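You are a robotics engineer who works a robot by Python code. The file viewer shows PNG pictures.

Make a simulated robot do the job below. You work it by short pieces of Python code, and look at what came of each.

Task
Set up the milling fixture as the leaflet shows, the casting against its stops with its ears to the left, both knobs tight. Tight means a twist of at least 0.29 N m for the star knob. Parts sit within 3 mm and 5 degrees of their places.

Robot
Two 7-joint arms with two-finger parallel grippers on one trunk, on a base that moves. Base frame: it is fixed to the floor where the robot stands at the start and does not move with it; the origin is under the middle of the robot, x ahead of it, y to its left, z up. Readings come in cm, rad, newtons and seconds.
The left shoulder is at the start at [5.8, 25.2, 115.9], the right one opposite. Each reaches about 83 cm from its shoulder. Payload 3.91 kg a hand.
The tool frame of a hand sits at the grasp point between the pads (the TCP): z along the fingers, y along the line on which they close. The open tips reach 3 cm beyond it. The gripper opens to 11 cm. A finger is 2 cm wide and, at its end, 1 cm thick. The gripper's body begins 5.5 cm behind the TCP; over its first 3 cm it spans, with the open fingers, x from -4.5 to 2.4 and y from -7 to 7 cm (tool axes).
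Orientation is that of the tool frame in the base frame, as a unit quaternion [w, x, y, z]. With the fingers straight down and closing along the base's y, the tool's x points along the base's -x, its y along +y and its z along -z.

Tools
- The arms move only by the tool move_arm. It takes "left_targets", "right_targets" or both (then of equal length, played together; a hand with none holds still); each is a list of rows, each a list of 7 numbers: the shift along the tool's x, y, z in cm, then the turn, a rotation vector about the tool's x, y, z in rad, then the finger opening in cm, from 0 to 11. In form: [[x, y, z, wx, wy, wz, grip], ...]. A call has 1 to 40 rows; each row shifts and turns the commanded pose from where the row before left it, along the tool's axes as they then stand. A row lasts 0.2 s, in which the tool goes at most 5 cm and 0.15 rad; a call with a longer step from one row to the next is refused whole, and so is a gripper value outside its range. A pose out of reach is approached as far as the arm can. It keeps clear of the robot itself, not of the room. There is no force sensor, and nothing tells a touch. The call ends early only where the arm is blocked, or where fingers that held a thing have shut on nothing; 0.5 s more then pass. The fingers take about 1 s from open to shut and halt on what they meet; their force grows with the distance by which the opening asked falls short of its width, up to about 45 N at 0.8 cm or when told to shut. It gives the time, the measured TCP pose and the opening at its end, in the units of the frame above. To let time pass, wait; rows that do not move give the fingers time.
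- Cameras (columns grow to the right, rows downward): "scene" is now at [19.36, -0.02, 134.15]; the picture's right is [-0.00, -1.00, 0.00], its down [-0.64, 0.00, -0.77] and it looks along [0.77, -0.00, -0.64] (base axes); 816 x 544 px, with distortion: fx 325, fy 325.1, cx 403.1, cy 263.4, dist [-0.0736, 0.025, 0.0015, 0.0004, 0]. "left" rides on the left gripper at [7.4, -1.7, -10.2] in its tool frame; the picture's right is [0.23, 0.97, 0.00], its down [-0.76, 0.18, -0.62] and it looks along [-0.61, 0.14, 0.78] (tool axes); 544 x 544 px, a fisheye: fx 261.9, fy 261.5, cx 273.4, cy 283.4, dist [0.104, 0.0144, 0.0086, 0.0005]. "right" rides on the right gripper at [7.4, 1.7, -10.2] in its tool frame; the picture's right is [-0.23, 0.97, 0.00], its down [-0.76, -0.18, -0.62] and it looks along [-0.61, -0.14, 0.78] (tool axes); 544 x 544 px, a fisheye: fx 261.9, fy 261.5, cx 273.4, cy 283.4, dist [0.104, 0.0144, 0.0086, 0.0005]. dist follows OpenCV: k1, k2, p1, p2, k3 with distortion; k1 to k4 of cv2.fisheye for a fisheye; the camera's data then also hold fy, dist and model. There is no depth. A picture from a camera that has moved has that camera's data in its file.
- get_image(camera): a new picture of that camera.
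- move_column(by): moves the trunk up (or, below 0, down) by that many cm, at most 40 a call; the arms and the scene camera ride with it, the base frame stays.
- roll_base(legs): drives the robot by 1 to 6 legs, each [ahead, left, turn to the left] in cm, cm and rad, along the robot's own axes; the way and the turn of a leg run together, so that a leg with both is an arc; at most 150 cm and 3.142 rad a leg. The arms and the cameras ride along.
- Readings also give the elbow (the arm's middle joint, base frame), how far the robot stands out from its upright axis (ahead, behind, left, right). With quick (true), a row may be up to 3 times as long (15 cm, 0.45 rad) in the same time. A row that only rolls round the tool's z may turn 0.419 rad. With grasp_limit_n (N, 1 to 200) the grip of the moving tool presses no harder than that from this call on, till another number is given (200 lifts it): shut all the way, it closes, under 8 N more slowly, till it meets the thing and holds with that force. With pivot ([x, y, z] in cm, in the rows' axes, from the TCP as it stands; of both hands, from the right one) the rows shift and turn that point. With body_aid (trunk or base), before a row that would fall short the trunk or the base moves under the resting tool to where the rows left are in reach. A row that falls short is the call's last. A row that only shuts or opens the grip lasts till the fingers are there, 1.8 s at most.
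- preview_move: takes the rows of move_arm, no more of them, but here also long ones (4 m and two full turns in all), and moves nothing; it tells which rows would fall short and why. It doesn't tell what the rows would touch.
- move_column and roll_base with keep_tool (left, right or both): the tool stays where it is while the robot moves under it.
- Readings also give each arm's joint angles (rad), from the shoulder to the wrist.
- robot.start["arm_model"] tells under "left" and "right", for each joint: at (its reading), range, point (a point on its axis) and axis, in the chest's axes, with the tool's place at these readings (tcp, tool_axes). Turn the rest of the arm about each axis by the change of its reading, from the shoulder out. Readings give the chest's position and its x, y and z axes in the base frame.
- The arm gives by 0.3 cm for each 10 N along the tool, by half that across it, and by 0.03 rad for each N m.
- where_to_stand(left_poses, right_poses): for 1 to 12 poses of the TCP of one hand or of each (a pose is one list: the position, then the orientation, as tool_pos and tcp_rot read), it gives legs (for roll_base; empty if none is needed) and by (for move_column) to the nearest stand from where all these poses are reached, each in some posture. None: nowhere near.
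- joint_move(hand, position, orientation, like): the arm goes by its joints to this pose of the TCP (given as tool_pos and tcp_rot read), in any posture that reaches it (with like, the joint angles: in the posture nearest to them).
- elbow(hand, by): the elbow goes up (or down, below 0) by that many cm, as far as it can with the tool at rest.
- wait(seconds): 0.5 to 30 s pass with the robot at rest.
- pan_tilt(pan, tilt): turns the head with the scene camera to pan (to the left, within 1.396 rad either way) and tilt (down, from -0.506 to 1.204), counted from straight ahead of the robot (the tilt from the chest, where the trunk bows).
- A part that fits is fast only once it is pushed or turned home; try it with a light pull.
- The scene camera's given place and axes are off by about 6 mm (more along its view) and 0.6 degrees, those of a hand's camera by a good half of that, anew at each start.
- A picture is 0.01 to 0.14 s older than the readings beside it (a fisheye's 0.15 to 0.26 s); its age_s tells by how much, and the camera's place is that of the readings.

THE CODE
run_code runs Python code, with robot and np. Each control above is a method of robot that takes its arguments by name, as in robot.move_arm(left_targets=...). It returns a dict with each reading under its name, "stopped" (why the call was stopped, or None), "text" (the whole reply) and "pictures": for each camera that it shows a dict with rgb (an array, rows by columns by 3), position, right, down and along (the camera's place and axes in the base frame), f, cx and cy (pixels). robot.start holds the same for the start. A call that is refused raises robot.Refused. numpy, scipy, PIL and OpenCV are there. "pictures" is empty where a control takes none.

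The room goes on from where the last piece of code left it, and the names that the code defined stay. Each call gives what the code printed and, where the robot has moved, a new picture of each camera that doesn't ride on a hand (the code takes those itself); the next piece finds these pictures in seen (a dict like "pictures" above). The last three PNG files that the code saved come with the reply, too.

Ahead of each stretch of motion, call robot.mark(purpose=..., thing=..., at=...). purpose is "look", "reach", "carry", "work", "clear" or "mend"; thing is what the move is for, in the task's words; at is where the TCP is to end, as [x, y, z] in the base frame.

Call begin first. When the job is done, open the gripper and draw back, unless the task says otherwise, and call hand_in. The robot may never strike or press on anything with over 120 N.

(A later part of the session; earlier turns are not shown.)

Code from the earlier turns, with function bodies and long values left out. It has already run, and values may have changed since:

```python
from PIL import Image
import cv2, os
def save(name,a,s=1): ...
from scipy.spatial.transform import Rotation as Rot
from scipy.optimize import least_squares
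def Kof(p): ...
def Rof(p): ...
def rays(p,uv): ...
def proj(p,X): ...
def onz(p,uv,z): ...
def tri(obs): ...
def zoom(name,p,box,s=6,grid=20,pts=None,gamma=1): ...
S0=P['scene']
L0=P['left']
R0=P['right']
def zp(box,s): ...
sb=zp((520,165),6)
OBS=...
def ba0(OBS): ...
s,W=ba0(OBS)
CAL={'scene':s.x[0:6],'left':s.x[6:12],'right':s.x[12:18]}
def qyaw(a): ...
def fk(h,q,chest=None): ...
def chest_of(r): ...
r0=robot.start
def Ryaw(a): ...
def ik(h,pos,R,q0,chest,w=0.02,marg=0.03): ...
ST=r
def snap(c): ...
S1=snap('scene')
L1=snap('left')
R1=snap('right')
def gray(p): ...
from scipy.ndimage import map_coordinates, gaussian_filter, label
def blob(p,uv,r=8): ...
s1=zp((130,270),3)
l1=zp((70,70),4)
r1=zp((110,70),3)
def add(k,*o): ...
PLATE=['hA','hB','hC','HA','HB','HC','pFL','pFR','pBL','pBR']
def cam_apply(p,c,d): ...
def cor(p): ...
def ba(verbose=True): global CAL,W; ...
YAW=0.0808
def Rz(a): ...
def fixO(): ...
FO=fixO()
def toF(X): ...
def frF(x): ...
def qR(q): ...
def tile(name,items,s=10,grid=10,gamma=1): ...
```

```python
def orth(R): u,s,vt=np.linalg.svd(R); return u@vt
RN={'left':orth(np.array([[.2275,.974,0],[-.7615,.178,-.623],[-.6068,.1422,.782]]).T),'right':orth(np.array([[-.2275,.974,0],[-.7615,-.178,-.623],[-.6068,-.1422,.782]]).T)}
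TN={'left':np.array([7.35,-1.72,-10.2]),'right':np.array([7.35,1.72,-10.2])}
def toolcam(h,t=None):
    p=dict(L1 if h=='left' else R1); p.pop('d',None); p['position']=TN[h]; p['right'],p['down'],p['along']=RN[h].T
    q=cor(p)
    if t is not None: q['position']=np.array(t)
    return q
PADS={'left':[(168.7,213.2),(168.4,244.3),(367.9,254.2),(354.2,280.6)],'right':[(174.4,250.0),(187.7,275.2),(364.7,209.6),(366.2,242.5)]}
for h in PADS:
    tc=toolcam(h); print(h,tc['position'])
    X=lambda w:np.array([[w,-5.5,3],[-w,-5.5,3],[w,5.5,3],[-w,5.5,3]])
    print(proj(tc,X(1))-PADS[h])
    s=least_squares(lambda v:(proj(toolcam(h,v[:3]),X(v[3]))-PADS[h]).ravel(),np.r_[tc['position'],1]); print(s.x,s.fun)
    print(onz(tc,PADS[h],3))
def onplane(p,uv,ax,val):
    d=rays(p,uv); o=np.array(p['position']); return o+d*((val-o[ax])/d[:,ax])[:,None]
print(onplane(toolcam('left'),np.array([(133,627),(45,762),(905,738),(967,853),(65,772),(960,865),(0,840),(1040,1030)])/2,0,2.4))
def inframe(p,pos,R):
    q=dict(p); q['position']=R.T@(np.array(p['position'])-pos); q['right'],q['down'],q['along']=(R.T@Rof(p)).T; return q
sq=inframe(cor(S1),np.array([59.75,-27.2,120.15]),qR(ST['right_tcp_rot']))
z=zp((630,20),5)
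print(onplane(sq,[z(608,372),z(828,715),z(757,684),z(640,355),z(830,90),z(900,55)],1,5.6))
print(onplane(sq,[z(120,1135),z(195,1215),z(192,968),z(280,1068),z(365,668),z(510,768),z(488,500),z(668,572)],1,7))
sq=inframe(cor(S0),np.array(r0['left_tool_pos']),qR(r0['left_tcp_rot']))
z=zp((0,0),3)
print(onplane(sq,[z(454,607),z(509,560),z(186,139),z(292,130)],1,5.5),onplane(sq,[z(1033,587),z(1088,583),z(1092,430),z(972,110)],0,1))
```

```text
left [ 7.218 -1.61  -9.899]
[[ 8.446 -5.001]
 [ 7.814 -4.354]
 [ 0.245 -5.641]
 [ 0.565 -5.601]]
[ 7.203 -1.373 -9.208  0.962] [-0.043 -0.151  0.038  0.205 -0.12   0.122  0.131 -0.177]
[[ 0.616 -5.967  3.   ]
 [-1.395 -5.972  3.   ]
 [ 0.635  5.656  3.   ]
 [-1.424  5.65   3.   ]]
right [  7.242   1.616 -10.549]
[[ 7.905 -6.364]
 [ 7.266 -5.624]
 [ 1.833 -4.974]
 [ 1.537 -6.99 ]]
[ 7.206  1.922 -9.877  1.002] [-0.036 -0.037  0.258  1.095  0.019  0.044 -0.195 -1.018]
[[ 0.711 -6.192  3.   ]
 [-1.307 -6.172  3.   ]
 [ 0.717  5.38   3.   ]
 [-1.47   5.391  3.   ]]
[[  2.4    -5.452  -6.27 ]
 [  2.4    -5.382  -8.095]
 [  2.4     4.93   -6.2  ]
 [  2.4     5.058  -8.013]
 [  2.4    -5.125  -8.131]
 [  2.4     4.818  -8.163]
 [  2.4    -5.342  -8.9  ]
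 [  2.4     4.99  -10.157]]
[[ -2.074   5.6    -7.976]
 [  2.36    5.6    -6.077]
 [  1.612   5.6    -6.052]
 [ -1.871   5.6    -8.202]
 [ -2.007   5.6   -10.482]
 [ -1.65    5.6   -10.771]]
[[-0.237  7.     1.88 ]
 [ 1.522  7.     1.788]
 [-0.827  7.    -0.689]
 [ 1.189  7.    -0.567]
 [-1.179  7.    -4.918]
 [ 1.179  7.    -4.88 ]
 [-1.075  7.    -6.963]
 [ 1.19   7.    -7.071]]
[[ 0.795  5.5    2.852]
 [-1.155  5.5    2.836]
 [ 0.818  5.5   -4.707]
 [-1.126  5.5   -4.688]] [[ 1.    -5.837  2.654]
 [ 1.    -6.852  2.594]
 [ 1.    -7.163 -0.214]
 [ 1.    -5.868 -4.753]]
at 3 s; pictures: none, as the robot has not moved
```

```python
from scipy.spatial.transform import Slerp
CMD={'left':dict(p=np.array([57.55,7.53,128.6]),R=Ryaw(0.0875),g=11.0),'right':dict(p=np.array([59.77,-27.2,120.13]),R=Ryaw(0.0865),g=11.0)}
LOG=[]
def RF(psi,tilt=0):
    "fingers down, yaw psi (deg) from the fixture's ahead; tilt>0 leans the body to the camera's side"
    return Ryaw(YAW+np.radians(psi))@Rot.from_euler('y',-np.radians(tilt)).as_matrix()
def plan(h,wps,v=4.0,w=0.13,blend=2.0,ease=True,n=None):
    "wps: list of (p,R,g[,v]); returns poses, one per row"
    c=CMD[h]; Ps=[c['p']];Rs=[c['R']];G=[c['g']];T=[0]
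    for wp in wps:
        p,R,g=wp[:3]; vv=wp[3] if len(wp)>3 else v
        p=Ps[-1] if p is None else np.array(p,float); R=Rs[-1] if R is None else R; g=G[-1] if g is None else g
        a=Rot.from_matrix(Rs[-1].T@R).magnitude()
        T.append(T[-1]+max(np.linalg.norm(p-Ps[-1])/vv,a/w,abs(g-G[-1])/2.2,1e-3)); Ps.append(p);Rs.append(R);G.append(g)
    T=np.array(T);Ps=np.array(Ps); sl=Slerp(T,Rot.from_matrix(np.array(Rs)))
    b=min(blend,T[-1]) if ease else 0
    N=n or max(1,int(np.ceil(T[-1]+b-1e-6))); out=[]
    for i in range(1,N+1):
        t=(T[-1]+b)*i/N; ts=np.clip(t-np.linspace(0,b,15),0,T[-1])
        p=np.array([np.interp(ts,T,Ps[:,k]).mean() for k in range(3)])
        out.append((p,sl(ts).mean().as_matrix(),float(np.interp(ts,T,G).mean())))
    return out
def torows(h,poses):
    p,R=CMD[h]['p'],CMD[h]['R']; rows=[]
    for q,Q,g in poses:
        rows.append([float(x) for x in np.r_[R.T@(q-p),Rot.from_matrix(R.T@Q).as_rotvec(),min(11,max(0,g))]]); p,R=q,Q
    return rows
def report(h,r):
    c=CMD[h]; e=np.array(r[h+'_tool_pos'])-c['p']; er=Rot.from_matrix(qR(r[h+'_tcp_rot'])@c['R'].T).as_rotvec()
    print(h,'t',r['time_s'],'F',np.round(toF(r[h+'_tool_pos']),2),'err',np.round(e@Rz(YAW),2),np.round(er,3),'gap',r[h+'_finger_gap'],'q',r[h+'_joint angles'],'stop',r['stopped'])
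def run(**kw):
    global ST
    hs=[h for h in ('left','right') if h in kw]; ps={h:kw.pop(h) for h in hs}
    N=max(len(p) for p in ps.values())
    for h in hs: ps[h]=list(ps[h])+[ps[h][-1]]*(N-len(ps[h]))
    for i in range(0,N,40):
        r=robot.move_arm(**{h+'_targets':torows(h,ps[h][i:i+40]) for h in hs},**kw)
        ST=r
        for h in hs:
            q,Q,g=ps[h][i:i+40][-1]; CMD[h]=dict(p=q,R=Q,g=g); report(h,r)
        LOG.append(({h:dict(CMD[h]) for h in CMD},{k:v for k,v in r.items() if k!='pictures'}))
        extra=[l for l in r['text'].split('\n') if l.split(':')[0] not in r0]
        if extra: print('  >>',extra)
        if r['stopped']: raise RuntimeError('stopped: '+str(r['stopped']))
    return r
def go(h,wps,lim=None,**k):
    kw={h:plan(h,wps,**k)}
    if lim: kw['grasp_limit_n']=lim
    return run(**kw)
def prev(h,wps,**k):
    ps=plan(h,wps,**k); r=robot.preview_move(**{h+'_targets':torows(h,ps)}); print(len(ps),r['text']); return r
def mark(purpose,thing,at): robot.mark(purpose=purpose,thing=thing,at=[round(float(x),1) for x in at])
def snap(c,n=1):
    p=robot.get_image(camera=c)['pictures'][c]; p['cam']=c
    if n>1: p['rgb']=np.mean([robot.get_image(camera=c)['pictures'][c]['rgb'] for _ in range(n)],0).round().astype(np.uint8)
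    p['cmd']={h:dict(CMD[h]) for h in CMD}; p['rd']={k:v for k,v in ST.items() if k!='pictures'}
    return p
prev('left',[(frF([-7.8,26,7]),RF(-70),3.8)])
ch=chest_of(ST); q=np.array(ST['left_joint angles'])
for p,R,g in plan('left',[(frF([-7.8,26,7]),RF(-70),3.8)]):
    q,e=ik('left',p,R,q,ch); print(np.round(q,2),round(e,2),fk('left',q,ch)[2][3])
```

```text
12 every row is in reach
[ 2.63  0.46 -1.34  1.76  2.26 -1.91  1.46] 0.0 [ 50.394  35.34  134.679]
[ 2.57  0.5  -1.32  1.84  2.23 -1.9   1.4 ] 0.0 [ 50.91   36.576 132.961]
[ 2.49  0.55 -1.29  1.95  2.18 -1.87  1.31] 0.0 [ 51.359  38.224 130.575]
[ 2.41  0.61 -1.28  2.05  2.13 -1.85  1.21] 0.0 [ 51.549  39.777 128.157]
[ 2.33  0.66 -1.27  2.15  2.07 -1.82  1.11] 0.0 [ 51.484  41.244 125.716]
[ 2.25  0.71 -1.28  2.23  2.01 -1.8   0.99] 0.0 [ 51.122  42.655 123.326]
[ 2.16  0.76 -1.28  2.3   1.93 -1.78  0.86] 0.0 [ 50.505  43.995 120.914]
[ 2.07  0.81 -1.3   2.36  1.84 -1.76  0.72] 0.0 [ 49.61   45.267 118.516]
[ 1.98  0.87 -1.31  2.41  1.75 -1.74  0.58] 0.0 [ 48.44   46.454 116.113]
[ 1.88  0.92 -1.33  2.45  1.64 -1.72  0.42] 0.0 [ 46.973  47.568 114.002]
[ 1.82  0.96 -1.35  2.47  1.56 -1.69  0.3 ] 0.0 [ 45.805  48.293 112.668]
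[ 1.8   0.97 -1.36  2.47  1.53 -1.68  0.26] 0.0 [ 45.358  48.547 112.25 ]
at 3 s; pictures: scene
```

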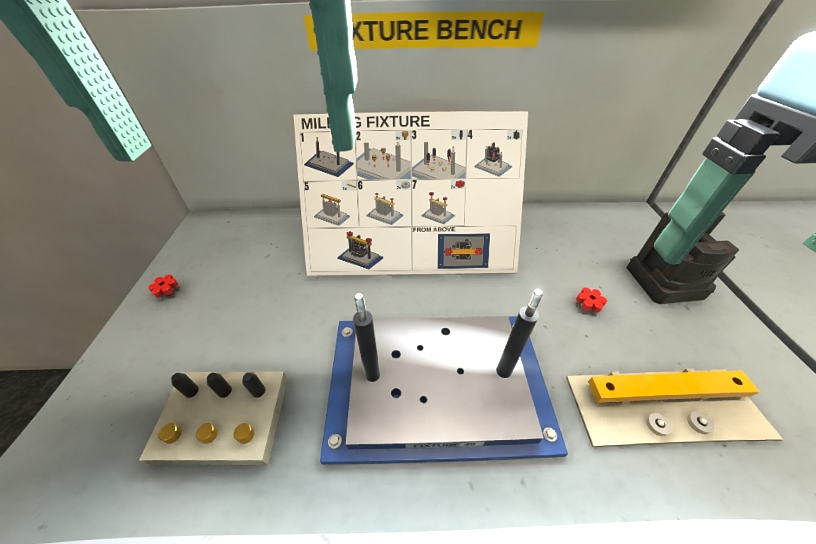

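```python
tgt=frF([-7.8,26,6.5])
mark("reach","first rest button",tgt)
go('left',[(tgt,RF(-70),3.8)])
S2=snap('scene',3);L2=snap('left',3);R2=snap('right')
zoom('a.png',L2,(0,0,544,544),2,grid=50)
zoom('b.png',S2,(0,240,400,544),3)
print(L2['position'],ST['text'])
```

```text
left t 5.9 F [-7.57 25.96  6.5 ] err [ 0.23 -0.04 -0.  ] [-0.003  0.002  0.   ] gap 3.92 q [2.007, 0.977, -1.616, 2.464, 1.546, -1.541, 0.262] stop None
  >> ["left joints allow a turn about the tool's z of: [3.142, -2.618]"]
[ 49.07  24.83 106.25] time_s: 5.9
left_tool_pos: [53.67, 18.93, 96.09]
left_tcp_rot: [0.0, 0.54, 0.842, -0.002]
left_finger_gap: 3.92
left_joint angles: [2.007, 0.977, -1.616, 2.464, 1.546, -1.541, 0.262]
left_elbow: [45.57, 48.91, 116.24]
right_tool_pos: [59.82, -27.15, 120.18]
right_tcp_rot: [0.0, -0.043, 0.999, 0.0]
right_finger_gap: 10.98
right_joint angles: [0.276, 2.391, 0.628, 2.101, -0.695, 1.44, -2.334]
right_elbow: [39.06, -50.05, 140.78]
left joints allow a turn about the tool's z of: [3.142, -2.618]
trunk travel left (down, up): [-42.1, 9.3]
robot x, y, heading: [23.39, -4.45, 0.083]
stands out: [40.0, 28.2, 57.6, 54.5]
chest position: [27.15, -4.27, 116.73]
chest axes: [[0.9064, 0.0782, -0.4152], [-0.086, 0.9963, 0.0], [0.4136, 0.0357, 0.9097]]
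head pan, tilt: [-0.019, 0.777]
at 6 s; pictures: scene, a.png, b.png
```

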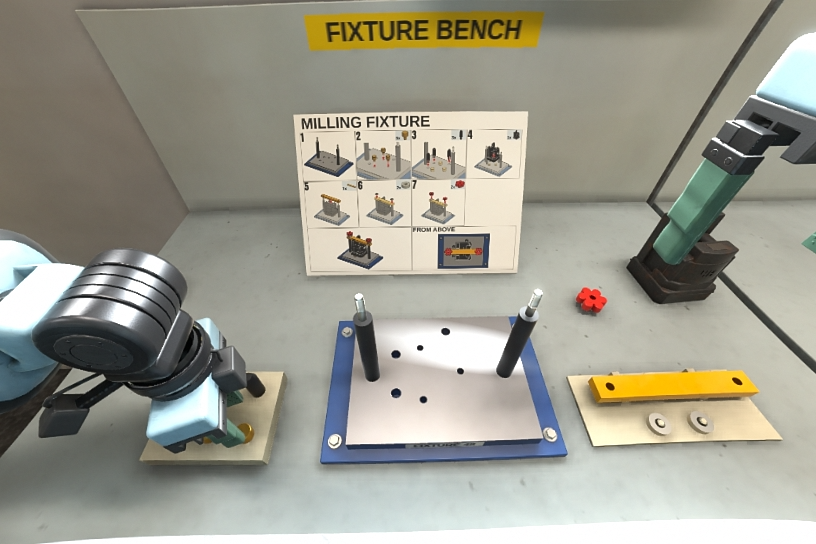

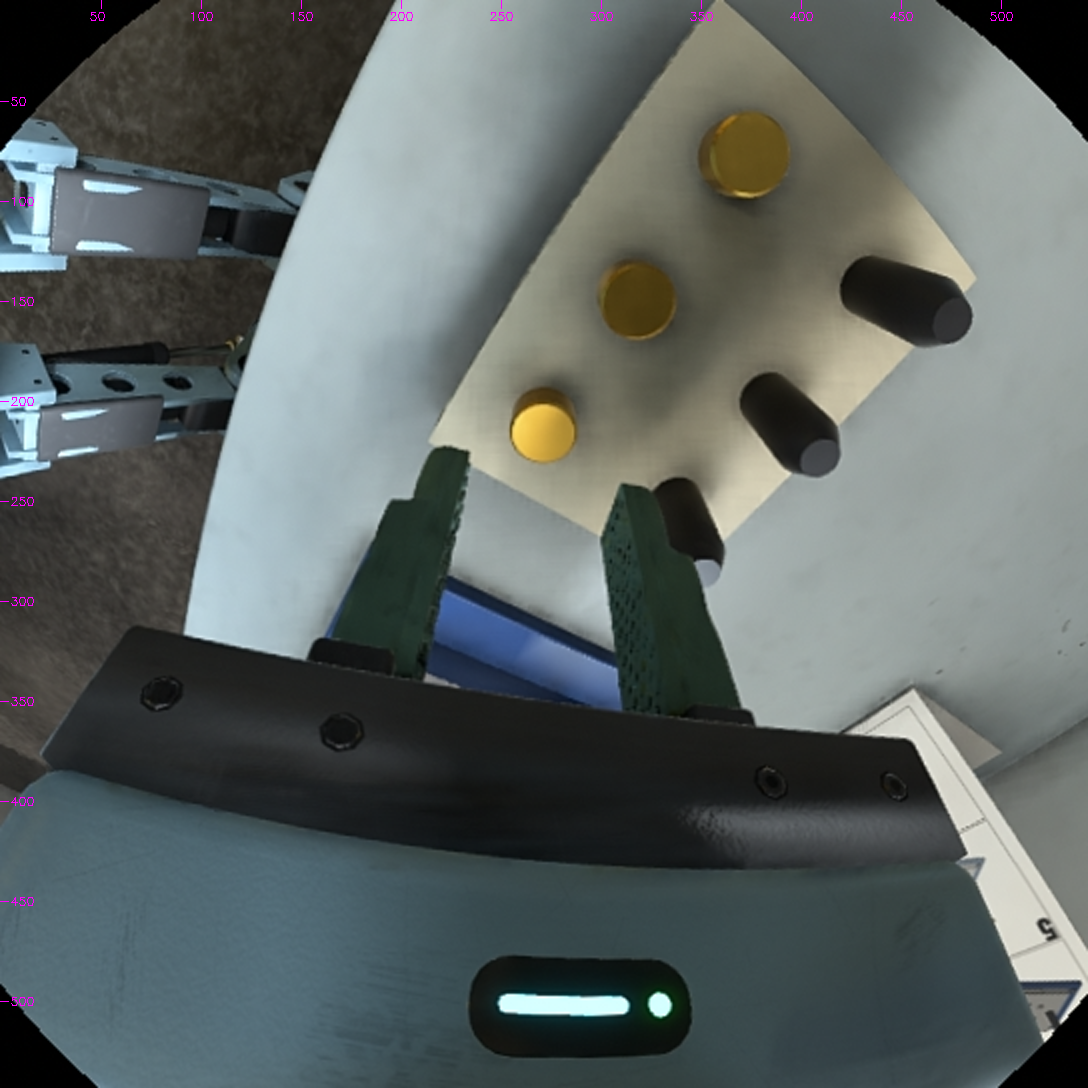

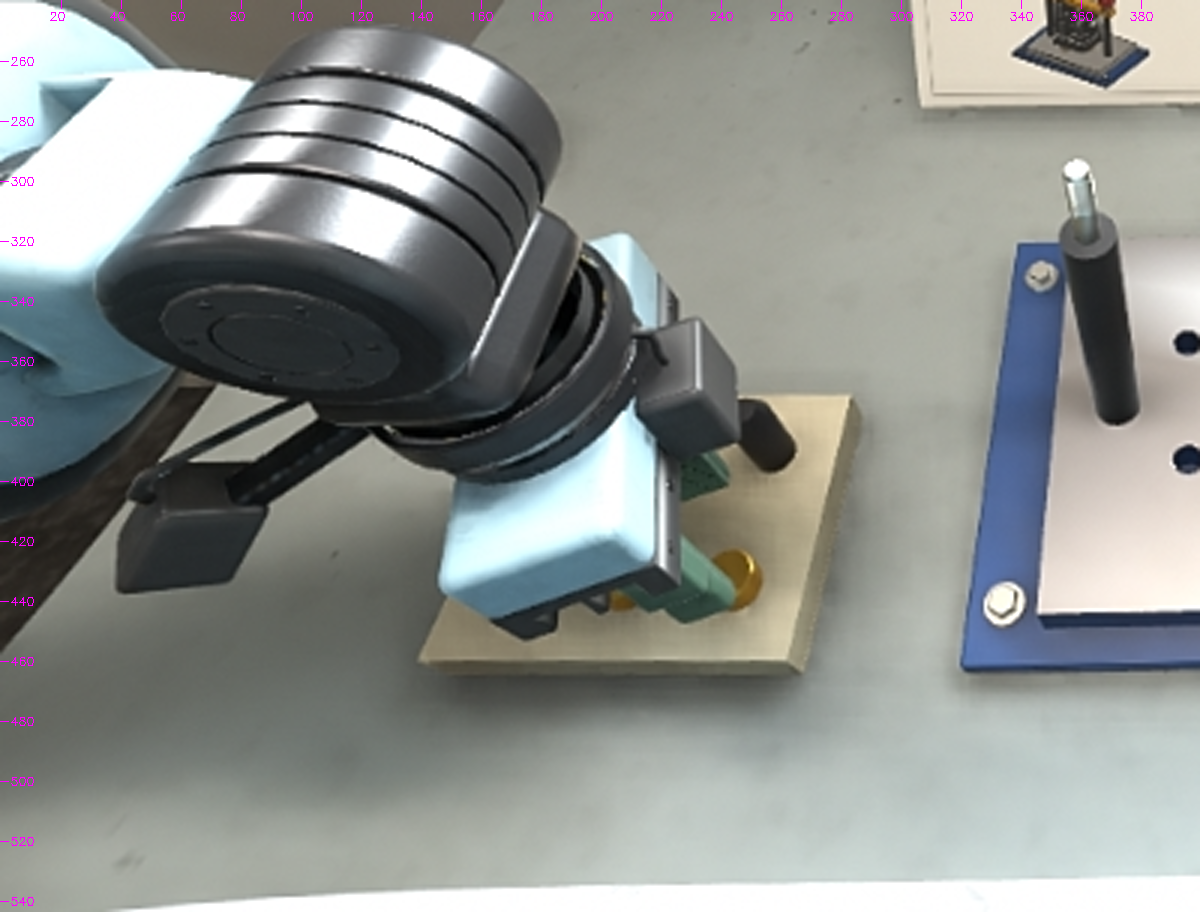

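```python
zoom('a.png',L2,(205,180,335,290),10,grid=10,gamma=.8)
zoom('b.png',L2,(290,45,500,250),5,grid=10,gamma=.8)
```

```text
at 6 s; pictures: a.png, b.png
```

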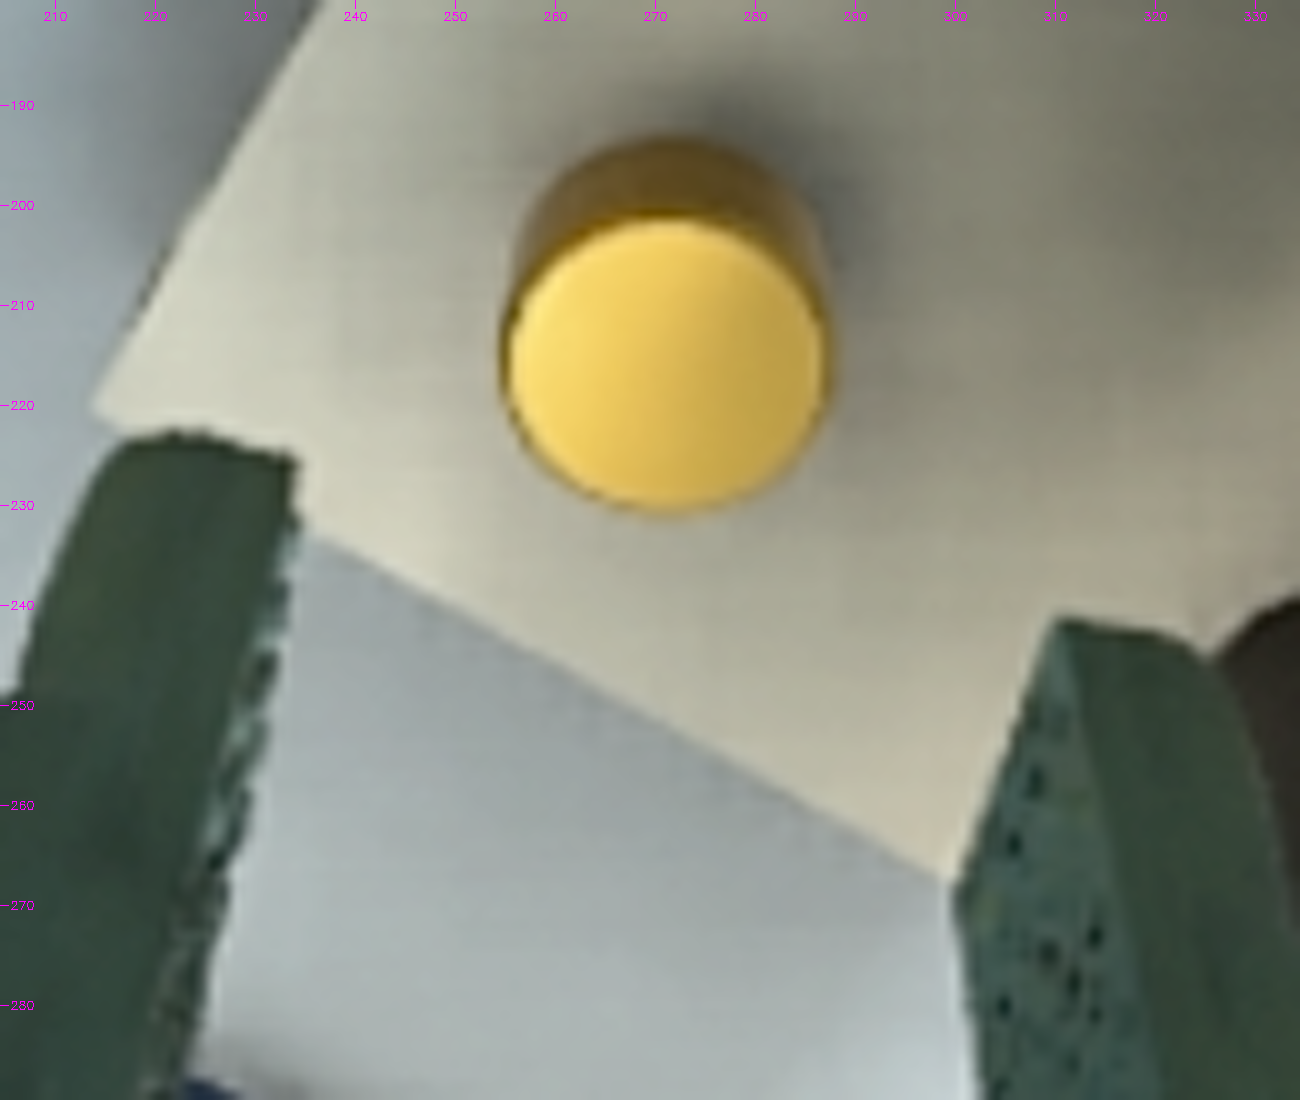

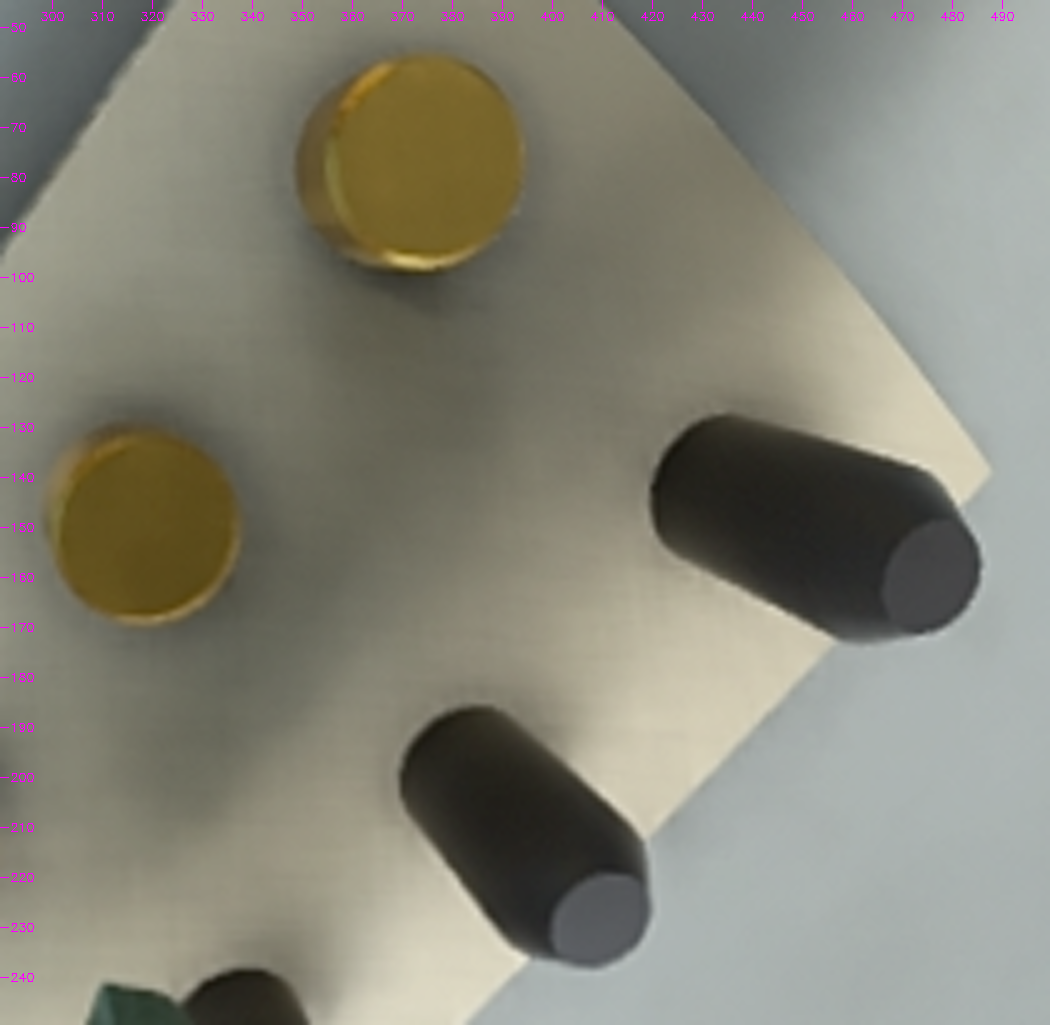

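```python
a=zp((205,180),10); b=zp((290,45),5)
add('btn1',(L2,a(666.5,367))); add('btn2',(L2,b(147.5,528))); add('btn3',(L2,b(430,158)))
add('pin2',(L2,b(601,920))); add('pin3',(L2,b(932,576)))
add('kFR',(L2,a(88,410))); add('kBL',(L2,b(992,470)),(L1,l1(1260,537)))
PADO=[('left',11.01,(1,-1),(168.7,213.2)),('left',11.01,(-1,-1),(168.4,244.3)),('left',11.01,(1,1),(367.9,254.2)),('left',11.01,(-1,1),(354.2,280.6)),
('right',10.98,(1,-1),(174.4,250.0)),('right',10.98,(-1,-1),(187.7,275.2)),('right',10.98,(1,1),(364.7,209.6)),('right',10.98,(-1,1),(366.1,241.0)),
('left',3.92,(1,-1),a(299,458)),('left',3.92,(1,1),a(1056,615)),('left',3.92,(-1,1),a(951,895))]
z0=zp((0,0),3)
PADS_S=[(S0,L0,11.01,(1,1),z0(454,607)),(S0,L0,11.01,(-1,1),z0(509,560)),(S0,L0,11.01,(1,-1),z0(1033,587))]
FP=np.array([1.0,2.7,0.1])
def padpt(fp,g,s): return np.array([s[0]*fp[0],s[1]*(g/2+fp[2]),fp[1]])
def toolpose(p,d=None):
    h=p['cam']; q=cam_apply(p,np.zeros(6),p.get('d',np.zeros(6)) if d is None else d); R=Rof(q)@RN[h].T; return q['position']-R@TN[h],R
def fuse(p,rd):
    h=p['cam']; p.setdefault('raw',np.array(p['position'])); p['position']=(p['raw']+np.array(rd[h+'_tool_pos'])+qR(rd[h+'_tcp_rot'])@TN[h])/2
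for p,rd in ((L0,r0),(R0,r0),(L2,ST)): 
    fuse(p,rd); print(p['position']-p['raw'])
R1['position']=(R1['position']+R2['position']+2*(np.array([59.77,-27.19,120.17])+qR(ST['right_tcp_rot'])@TN['right']))/4
L1['position']=(L1['position']+2*(np.array([57.505,7.54,128.555])+Ryaw(.088)@TN['left']))/3
NOM={}
for h,p in (('left',L1),('right',R1)):
    q={k:p[k] for k in ('f','fy','cx','cy','dist','model','cam')}; q['position']=TN[h]; q['right'],q['down'],q['along']=RN[h].T; NOM[h]=q
def toolcam(h): return cor(NOM[h])
def ba(show=()):
    global W,CAL,FP
    ks=[k for k in OBS if len(OBS[k])>1]; ims={}
    for i,k in enumerate(ks):
        for p,uv in OBS[k]: ims.setdefault(id(p),(p,[],[])); ims[id(p)][1].append(i); ims[id(p)][2].append(uv)
    idx={k:i for i,k in enumerate(ims)}
    ims=list(ims.values()); n=len(ims); ci={'scene':0,'left':6,'right':12}
    X0=np.array([W[k] if k in W else tri([(cor(p),u) for p,u in OBS[k]])[0] for k in ks])
    pl=[ks.index(k) for k in PLATE]
    def f(v):
        D=v[21:21+6*n].reshape(n,6); X=v[21+6*n:].reshape(-1,3); r=[]; fp=v[18:21]
        tc={h:cam_apply(NOM[h],v[ci[h]:ci[h]+6],np.zeros(6)) for h in NOM}
        for h in tc:
            o=[x for x in PADO if x[0]==h]; r.append(((proj(tc[h],[padpt(fp,g,s) for _,g,s,_ in o])-[x[3] for x in o])/.4).ravel())
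        for ps,ph,g,s,uv in PADS_S:
            t,R=toolpose(ph,D[idx[id(ph)]]); r.append((proj(cam_apply(ps,v[:6],D[idx[id(ps)]]),t+R@padpt(fp,g,s))[0]-uv)/.5)
        for (p,ii,uv),d in zip(ims,D):
            o=ci[p['cam']]; r.append(((proj(cam_apply(p,v[o:o+6],d),X[ii])-np.array(uv))/.35).ravel())
        r+=[v[0:3]/[.4,.4,.7],v[3:6]/.007,v[6:9]/[.25,.25,.4],v[9:12]/.004,v[12:15]/[.25,.25,.4],v[15:18]/.004,(fp-[1,2.8,.05])/[.05,.3,.2],(D[:,:3]/.06).ravel(),(D[:,3:]/.0012).ravel(),(X[pl,2]-X[pl,2].mean())/.02]
        return np.concatenate(r)
    v0=np.r_[CAL['scene'],CAL['left'],CAL['right'],FP,np.concatenate([p.get('d',np.zeros(6)) for p,_,_ in ims]),X0.ravel()]
    s=least_squares(f,v0,loss='soft_l1',f_scale=2,x_scale='jac',max_nfev=12)
    v=s.x; CAL={c:v[o:o+6] for c,o in ci.items()}; FP=v[18:21]
    for (p,_,_),d in zip(ims,v[21:21+6*n].reshape(n,6)): p['d']=d
    W.update(zip(ks,v[21+6*n:].reshape(-1,3)))
    sd=np.sqrt(np.diag(np.linalg.inv(s.jac.T@s.jac)))
    print('rms',np.sqrt(np.mean(s.fun**2)),'FP',FP,sd[18:21]); print(np.c_[v[:18].reshape(3,6),sd[:18].reshape(3,6)]); print('pads',np.round(s.fun[:2*len(PADO)+2*len(PADS_S)],1))
    for p,_,_ in ims[-8:]: print(p['cam'],p['d'])
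    for k in show: print(k,toF(W[k]),np.round([np.linalg.norm(proj(cor(p),W[k])[0]-u) for p,u in OBS[k]],1))
ba(list(OBS))
print(toF(toolpose(L2)[0]),toF(CMD['left']['p']))
```

```text
[0.022 0.008 0.077]
[-0.017  0.018 -0.055]
[-0.004  0.048  0.015]
rms 0.9479103388907243 FP [0.965 2.478 0.034] [0.01  0.193 0.027]
[[-0.046  0.345 -0.849 -0.005 -0.004  0.01   0.092  0.161  0.157  0.002  0.002  0.002]
 [ 0.235 -0.115  0.454 -0.002 -0.002 -0.003  0.035  0.12   0.166  0.002  0.002  0.001]
 [ 0.131  0.249 -0.206 -0.     0.002  0.001  0.046  0.122  0.167  0.002  0.002  0.001]]
pads [ 1.6 -1.   1.6 -0.1  2.8  0.4  3.2 -0.5  4.6 -0.3  0.2 -0.8  0.8  0.4  4.9 -0.3  3.9 -0.2  3.3  0.5  2.6 -1.9 -0.6 -2.4 -0.2 -2.  -2.7  0.9]
scene [-0.01   0.053  0.073 -0.     0.001 -0.   ]
left [ 0.01  -0.139 -0.068 -0.001 -0.002 -0.   ]
scene [ 0.012  0.013 -0.037  0.001 -0.    -0.   ]
left [ 0.028 -0.073  0.053 -0.001 -0.    -0.001]
right [ 0.046 -0.079  0.012 -0.001 -0.001 -0.   ]
right [ 0.006 -0.085  0.054 -0.001 -0.    -0.002]
left [-0.06  -0.172 -0.216 -0.001  0.002 -0.001]
hA [-3.747  2.416  0.005] [0.1 0.2 0.1 0.1 0.1]
hB [4.275 2.428 0.007] [0.2 0.1 0.2 0.2 0.1]
hC [ 0.277 -3.202  0.009] [0.2 0.1 0.3 0.2 0.1 0.2]
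HA [-2.743  6.139  0.007] [0.1 0.3 0.2 0.  0.1]
HB [3.244 6.145 0.008] [0.3 0.1 0.1 0.3 0.1]
HC [ 7.127 -1.801  0.005] [0.2 0.3 0.3 0.3 0.1 0.3]
pFL [-9.282 12.546  0.004] [0.3 0.3 0.7 0.6 0.4]
pFR [ -9.262 -12.493  -0.001] [0.5 0.5 0.3 0.4 0.3 0.1]
bFL [-10.724  15.989  -2.371] [0.1 0.4 0.5 0.1 0.3 0.4]
bFR [-10.693 -15.967  -2.24 ] [0.2 1.  0.2 0.2 0.2 0.4]
studL [-0.034  9.594 17.843] [0.1 0.2 0.2 0.3]
shL [ 0.008  9.563 13.869] [0.3 0.7 0.1 0.3 0.5]
btn1 [-7.813 26.008  0.297] [0.5 0.1 1.  0.3 0.2 0.3]
btn2 [-7.802 31.055  0.215] [0.2 0.2 0.4 0.3 0.1 0.2]
btn3 [-7.805 36.083  0.238] [0.3 0.4 0.3 0.3 0.3]
pin1 [-1.85  26.016  3.487] [0.4 0.2 0.3 0.2 0.5]
pin2 [-1.807 31.046  3.461] [0.3 0.2 0.2 0.2 0.3 0.2]
pin3 [-1.845 36.034  3.498] [0.3 0.6 0.5 0.7 0.4]
kFR [-10.814  22.995  -1.01 ] [0.3 0.3 0.3 0.2 0.5 0.7 0.2]
kFL [-10.794  39.09   -1.016] [0.2 0.2 0.  0.1]
kBR [ 1.097 23.108 -0.872] [0.4 0.3 0.2 0.6 0.4 0.3]
knobL [19.414 51.534 -0.794] [0.3 0.5 0.1]
barL [ -2.93  -24.204   0.071] [0.3 0.2 0.1 0.1 0.2]
barR [ -2.934 -43.268   0.115] [0.2 0.  0.3 0.1]
w1 [ -7.511 -30.102  -1.873] [0.3 0.4 0.1]
w2 [ -7.518 -36.159  -1.872] [0.1 0.3 0.1]
tFL [ -9.682 -20.093  -2.914] [0.4 0.3 0.2]
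tBL [  0.182 -20.103  -2.667] [0.1 0.2 0.2]
pBL [ 9.724 12.517  0.007] [0.1 0.2]
pBR [  9.677 -12.529   0.007] [0.4 0.3 0.5]
bBL [11.104 15.973 -2.184] [0.2 0.2 0.4]
bBR [ 11.197 -15.933  -2.078] [0.2 0.2]
studR [-0.041 -9.412 17.826] [0.5 1.  0.1]
shR [-0.044 -9.438 13.939] [0.4 0.2 0.5]
knobR [ 13.734 -29.147  -0.54 ] [0.1 0.1]
kBL [ 1.177 39.022 -1.257] [2.1 0.9]
[-7.64  25.733  6.276] [-7.8 26.   6.5]
at 6 s; pictures: none, as the robot has not moved
```

```python
FP=np.r_[FP[:3],0,0,0,0]
def padpt(fp,g,s,h): 
    o=3 if h=='left' else 5
    return np.array([s[0]*fp[0]+fp[o],s[1]*(g/2+fp[2])+fp[o+1],fp[1]])
def ba(show=(),nim=8):
    global W,CAL,FP
    ks=[k for k in OBS if len(OBS[k])>1]; ims={}
    for i,k in enumerate(ks):
        for p,uv in OBS[k]: ims.setdefault(id(p),(p,[],[])); ims[id(p)][1].append(i); ims[id(p)][2].append(uv)
    idx={k:i for i,k in enumerate(ims)}
    ims=list(ims.values()); n=len(ims); ci={'scene':0,'left':6,'right':12}; B=25
    X0=np.array([W[k] if k in W else tri([(cor(p),u) for p,u in OBS[k]])[0] for k in ks])
    lv=[[ks.index(k) for k in G if k in ks] for G in LEVEL]
    def f(v):
        D=v[B:B+6*n].reshape(n,6); X=v[B+6*n:].reshape(-1,3); r=[]; fp=v[18:B]
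        tc={h:cam_apply(NOM[h],v[ci[h]:ci[h]+6],np.zeros(6)) for h in NOM}
        for h in tc:
            o=[x for x in PADO if x[0]==h]; r.append(((proj(tc[h],[padpt(fp,g,s,h) for _,g,s,_ in o])-[x[3] for x in o])/.4).ravel())
        for ps,ph,g,s,uv in PADS_S:
            t,R=toolpose(ph,D[idx[id(ph)]]); r.append((proj(cam_apply(ps,v[:6],D[idx[id(ps)]]),t+R@padpt(fp,g,s,ph['cam']))[0]-uv)/.5)
        for (p,ii,uv),d in zip(ims,D):
            o=ci[p['cam']]; r.append(((proj(cam_apply(p,v[o:o+6],d),X[ii])-np.array(uv))/.3).ravel())
        r+=[v[0:3]/[.4,.4,.7],v[3:6]/.007,v[6:9]/[.25,.25,.4],v[9:12]/.004,v[12:15]/[.25,.25,.4],v[15:18]/.004,(fp-[1,2.8,.05,0,0,0,0])/[.05,.3,.2,.1,.3,.1,.3],(D[:,:3]/.06).ravel(),(D[:,3:]/.0012).ravel()]+[(X[pl,2]-X[pl,2].mean())/.02 for pl in lv]
        return np.concatenate(r)
    v0=np.r_[CAL['scene'],CAL['left'],CAL['right'],FP,np.concatenate([p.get('d',np.zeros(6)) for p,_,_ in ims]),X0.ravel()]
    s=least_squares(f,v0,loss='soft_l1',f_scale=2,x_scale='jac',max_nfev=12)
    v=s.x; CAL={c:v[o:o+6] for c,o in ci.items()}; FP=v[18:B]
    for (p,_,_),d in zip(ims,v[B:B+6*n].reshape(n,6)): p['d']=d
    W.update(zip(ks,v[B+6*n:].reshape(-1,3)))
    sd=np.sqrt(np.diag(np.linalg.inv(s.jac.T@s.jac)))
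    print('rms',np.sqrt(np.mean(s.fun**2)),'FP',FP,sd[18:B]); print(np.c_[v[:18].reshape(3,6),sd[:18].reshape(3,6)]); print('pads',np.round(s.fun[:2*len(PADO)+2*len(PADS_S)],1))
    for p,_,_ in ims[-nim:]: print(p['cam'],p['d'])
    for k in show: print(k,toF(W[k]),np.round([np.linalg.norm(proj(cor(p),W[k])[0]-u) for p,u in OBS[k]],1))
LEVEL=[PLATE,['btn1','btn2','btn3'],['pin1','pin2','pin3'],['studL','studR'],['shL','shR'],['barL','barR'],['kFR','kFL','kBL']]
ba(list(OBS))
print(toF(toolpose(L2)[0]),toF(CMD['left']['p']))
t,R=toolpose(L2); print('btn1 in tool',R.T@(W['btn1']-t))
```

```text
rms 0.6741625267665963 FP [ 0.981  2.71   0.109 -0.17  -0.177 -0.097 -0.012] [0.009 0.182 0.019 0.081 0.079 0.081 0.114]
[[-0.062  0.346 -0.728 -0.006 -0.007  0.012  0.102  0.152  0.154  0.002  0.002  0.001]
 [ 0.043 -0.138  0.463 -0.003 -0.    -0.001  0.088  0.125  0.161  0.002  0.002  0.001]
 [ 0.203  0.193 -0.107 -0.     0.004  0.002  0.119  0.129  0.159  0.002  0.002  0.001]]
pads [ 0.  -0.   0.2  0.8 -0.4 -0.2  0.3 -1.1  0.3 -0.2 -0.5 -0.4  0.2  0.6  0.3  0.3 -0.2  0.7  0.2  0.2 -0.2 -1.7 -0.7 -0.9  0.1 -0.9  0.6  1.3]
scene [ 0.017 -0.021  0.027 -0.     0.     0.   ]
left [ 0.009  0.024  0.033 -0.001 -0.001  0.001]
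scene [-0.03   0.02  -0.027  0.    -0.    -0.   ]
left [-0.003  0.025  0.023  0.     0.001 -0.   ]
right [ 0.007  0.025 -0.007  0.     0.     0.   ]
right [ 0.033 -0.015  0.029  0.001 -0.001 -0.001]
left [-0.033 -0.064 -0.095  0.     0.    -0.001]
hA [-3.832  2.627  0.174] [0.1 0.1 0.1 0.2 0.1]
hB [4.143 2.647 0.178] [0.1 0.1 0.2 0.3 0.1]
hC [ 0.165 -2.954  0.178] [0.1 0.1 0.3 0.2 0.2 0.1]
HA [-2.833  6.331  0.178] [0.  0.4 0.2 0.1 0.1]
HB [3.121 6.342 0.179] [0.2 0.1 0.1 0.3 0.1]
HC [ 6.974 -1.555  0.174] [0.2 0.3 0.3 0.3 0.1 0.4]
pFL [-9.333 12.698  0.173] [0.4 0.3 0.6 0.6 0.4]
pFR [ -9.314 -12.191   0.163] [0.6 0.3 0.5 0.4 0.4 0.1]
bFL [-10.774  16.135  -2.174] [0.2 0.5 0.5 0.1 0.2 0.3]
bFR [-10.724 -15.643  -2.115] [0.1 0.7 0.2 0.2 0.2 0.4]
studL [-0.093  9.699 17.883] [0.2 0.3 0.2 0.2]
shL [-0.097  9.685 13.987] [0.5 0.5 0.1 0.5 0.5]
btn1 [-7.881 26.103  0.474] [0.4 0.2 0.8 0.2 0.2 0.2]
btn2 [-7.888 31.119  0.463] [0.1 0.1 0.5 0.2 0.2 0.1]
btn3 [-7.887 36.119  0.468] [0.3 0.1 0.2 0.2 0.2]
pin1 [-1.929 26.114  3.652] [0.3 0.1 0.2 0.3 0.4]
pin2 [-1.912 31.107  3.652] [0.3 0.1 0.2 0.2 0.2 0. ]
pin3 [-1.916 36.095  3.651] [0.3 0.3 0.4 0.7 0.2]
kFR [-10.865  23.113  -0.82 ] [0.1 0.2 0.3 0.1 0.5 0.6 0.1]
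kFL [-10.839  39.161  -0.819] [0.1 0.1 0.1 0.1]
kBR [ 0.979 23.222 -0.651] [0.5 0.4 0.2 0.6 0.4 0.3]
knobL [19.231 51.568 -0.53 ] [0.3 0.4 0.1]
barL [ -2.994 -23.831   0.146] [0.3 0.1 0.2 0.1 0.2]
barR [ -2.982 -42.768   0.144] [0.1 0.2 0.1 0.1]
w1 [ -7.54  -29.697  -1.804] [0.2 0.4 0.1]
w2 [ -7.54  -35.715  -1.819] [0.  0.2 0.1]
tFL [ -9.708 -19.747  -2.814] [0.3 0.2 0.1]
tBL [  0.101 -19.747  -2.566] [0.1 0.3 0.1]
pBL [ 9.571 12.688  0.178] [0.2 0.2]
pBR [  9.498 -12.201   0.177] [0.4 0.2 0.3]
bBL [10.93  16.13  -1.967] [0.2 0.2 0.4]
bBR [ 11.03  -15.589  -1.949] [0.1 0.1]
studR [-0.137 -9.189 17.876] [0.3 1.  0.2]
shR [-0.133 -9.201 13.99 ] [0.3 0.2 0.5]
knobR [ 13.592 -28.729  -0.491] [0.1 0.1]
kBL [ 1.073 39.093 -0.821] [0.1 0.4]
[-7.583 25.857  6.394] [-7.8 26.   6.5]
btn1 in tool [ 0.348 -0.188  5.919]
at 6 s; pictures: none, as the robot has not moved
```

```python
FO=fixO()
def FC(h): return np.array([FP[3],FP[4],FP[1]]) if h=='left' else np.array([FP[5],FP[6],FP[1]])
c=CMD['left']; tgt=c['p']+c['R']@np.array([0.5,-0.01,4.22])
mark("reach","first rest button",tgt)
go('left',[(c['p']+c['R']@np.array([0.5,-0.01,2]),None,None),(tgt,None,None)],v=2,blend=1.5)
L3=snap('left',2)
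zoom('a.png',L3,(190,180,350,320),7,grid=10,gamma=.8)
print(toF(toolpose(L3)[0]),toF(tgt))
```

```text
left t 7.2 F [-7.73 26.18  2.12] err [ 0.14 -0.03  0.01] [-0.002  0.004  0.   ] gap 3.92 q [1.908, 0.991, -1.677, 2.457, 1.4, -1.492, 0.25] stop None
  >> ["left joints allow a turn about the tool's z of: [3.142, -2.793]"]
[-7.597 26.323  2.075] [-7.865 26.218  2.106]
at 7 s; pictures: scene, a.png
```

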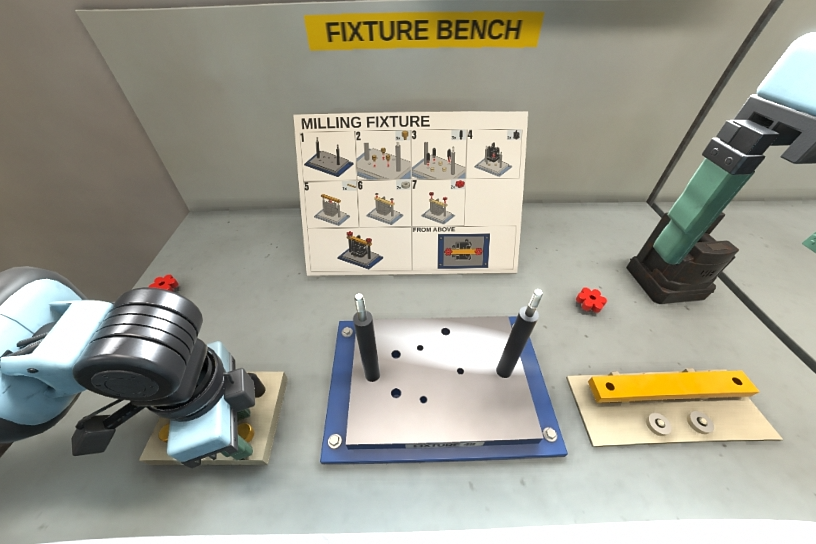

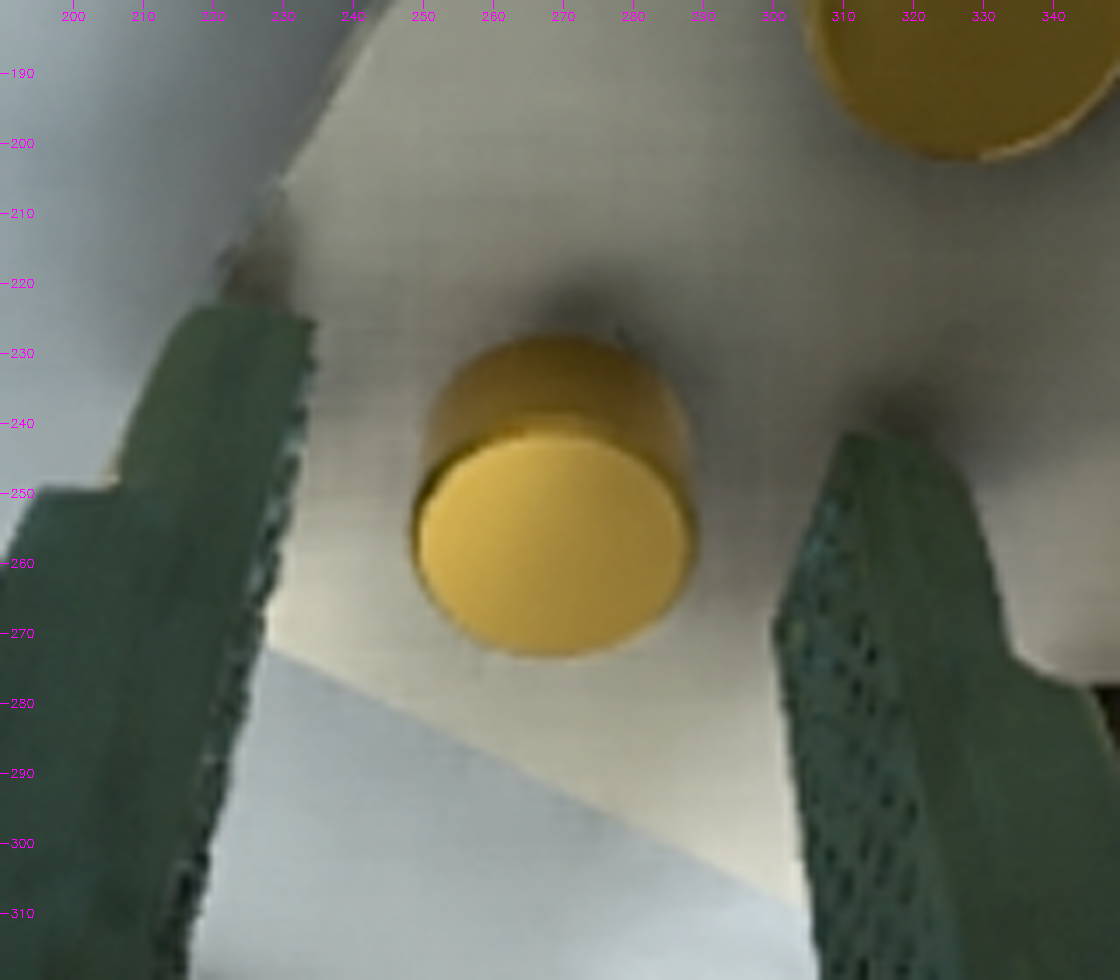

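```python
def circ(c,r,a0=0,a1=360,n=40,ax=None):
    a=np.radians(np.linspace(a0,a1,n)); P=np.c_[r*np.cos(a),r*np.sin(a),0*a]
    if ax is not None: P=P@ax.T
    return np.array(c)+P
def seg(a,b,n=12): return np.linspace(np.array(a,float),np.array(b,float),n)
def edgefit(cam,img,model,v0,rng=(3,2,1.5),prior=None,sig=.7,pol=0,chan=None):
    im=img.astype(float) if chan is None else chan(img.astype(float))[...,None]
    im=np.stack([gaussian_filter(im[...,k],sig) for k in range(im.shape[2])],-1); v=np.array(v0,float)
    for R_ in rng:
        E=[];Nn=[];Wt=[]
        for c in model(v):
            uv=proj(cam,c); t=np.gradient(uv,axis=0); t/=np.linalg.norm(t,axis=1)[:,None]; n=np.c_[t[:,1],-t[:,0]]
            if pol and np.mean(np.sum(n*(uv-uv.mean(0)),1))<0: n=-n
            s=np.arange(-R_,R_+.01,.1); Q=uv[:,None]+s[None,:,None]*n[:,None]
            pr=np.stack([map_coordinates(im[...,k],[Q[...,1],Q[...,0]],order=3,mode='nearest') for k in range(im.shape[2])],-1)
            g=np.gradient(pr,.1,axis=1); m=np.linalg.norm(g,axis=2) if not pol else pol*g.sum(2)
            i=m.argmax(1); w=np.clip(m.max(1)/max(np.median(m.max(1)),1e-6),0,1)*((i>0)&(i<len(s)-1))
            E.append(uv+s[i][:,None]*n);Nn.append(n);Wt.append(w)
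        E=np.vstack(E);Nn=np.vstack(Nn);Wt=np.concatenate(Wt)
        def f(x):
            r=np.sum((proj(cam,np.vstack(model(x)))-E)*Nn,1)*Wt
            return r if prior is None else np.r_[r,prior(x)]
        s_=least_squares(f,v,loss='cauchy',f_scale=.4); v=s_.x
    return v,np.median(np.abs(s_.fun[:len(Wt)][Wt>0])),proj(cam,np.vstack(model(v)))
def azoom(name,p,pts,m=25,W_=900,gamma=.8):
    lo=np.maximum(np.floor(pts.min(0)-m),0).astype(int); hi=np.minimum(np.ceil(pts.max(0)+m),p['rgb'].shape[1::-1]).astype(int)
    zoom(name,p,(lo[0],lo[1],hi[0],hi[1]),max(2,int(W_/max(hi-lo))),10 if max(hi-lo)<200 else 20,pts,gamma)
tc=toolcam('left')
def btn_model(v,r=1.0,hh=1.2): return [circ(v[:3]+[0,0,.08],r,95,265),circ(v[:3]+[0,0,hh],r,-85,70)]
x0=onz(tc,[(268.3,257.3)],1.7)[0]; print(x0,FC('left'))
v,e,pts=edgefit(tc,L3['rgb'],lambda v:btn_model(np.r_[v[:2],1.7],v[2],v[3]),np.r_[x0[:2],1,1.2]); print(v,e)
v2,e,pts2=edgefit(tc,L3['rgb'],lambda v:btn_model(v[:3],1,v[3]),np.r_[x0,1.2]); print(v2,e)
v3,e,_=edgefit(tc,L2['rgb'],lambda v:btn_model(v[:3],1,v[3]),np.r_[.35,-.19,5.92,1.2]); print(v3,e)
azoom('a.png',L3,pts)
zoom('b.png',L3,(200,30,544,330),3,gamma=.8)
```

```text
[-0.116 -0.205  1.7  ] [-0.17  -0.177  2.71 ]
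[-0.141 -0.191  1.094  1.331] 0.13259881548318647
[ 0.488 -0.315  0.71   1.224] 0.13259885372622016
[ 0.35  -0.187  5.783  1.729] 0.10794253613277868
at 7 s; pictures: a.png, b.png
```

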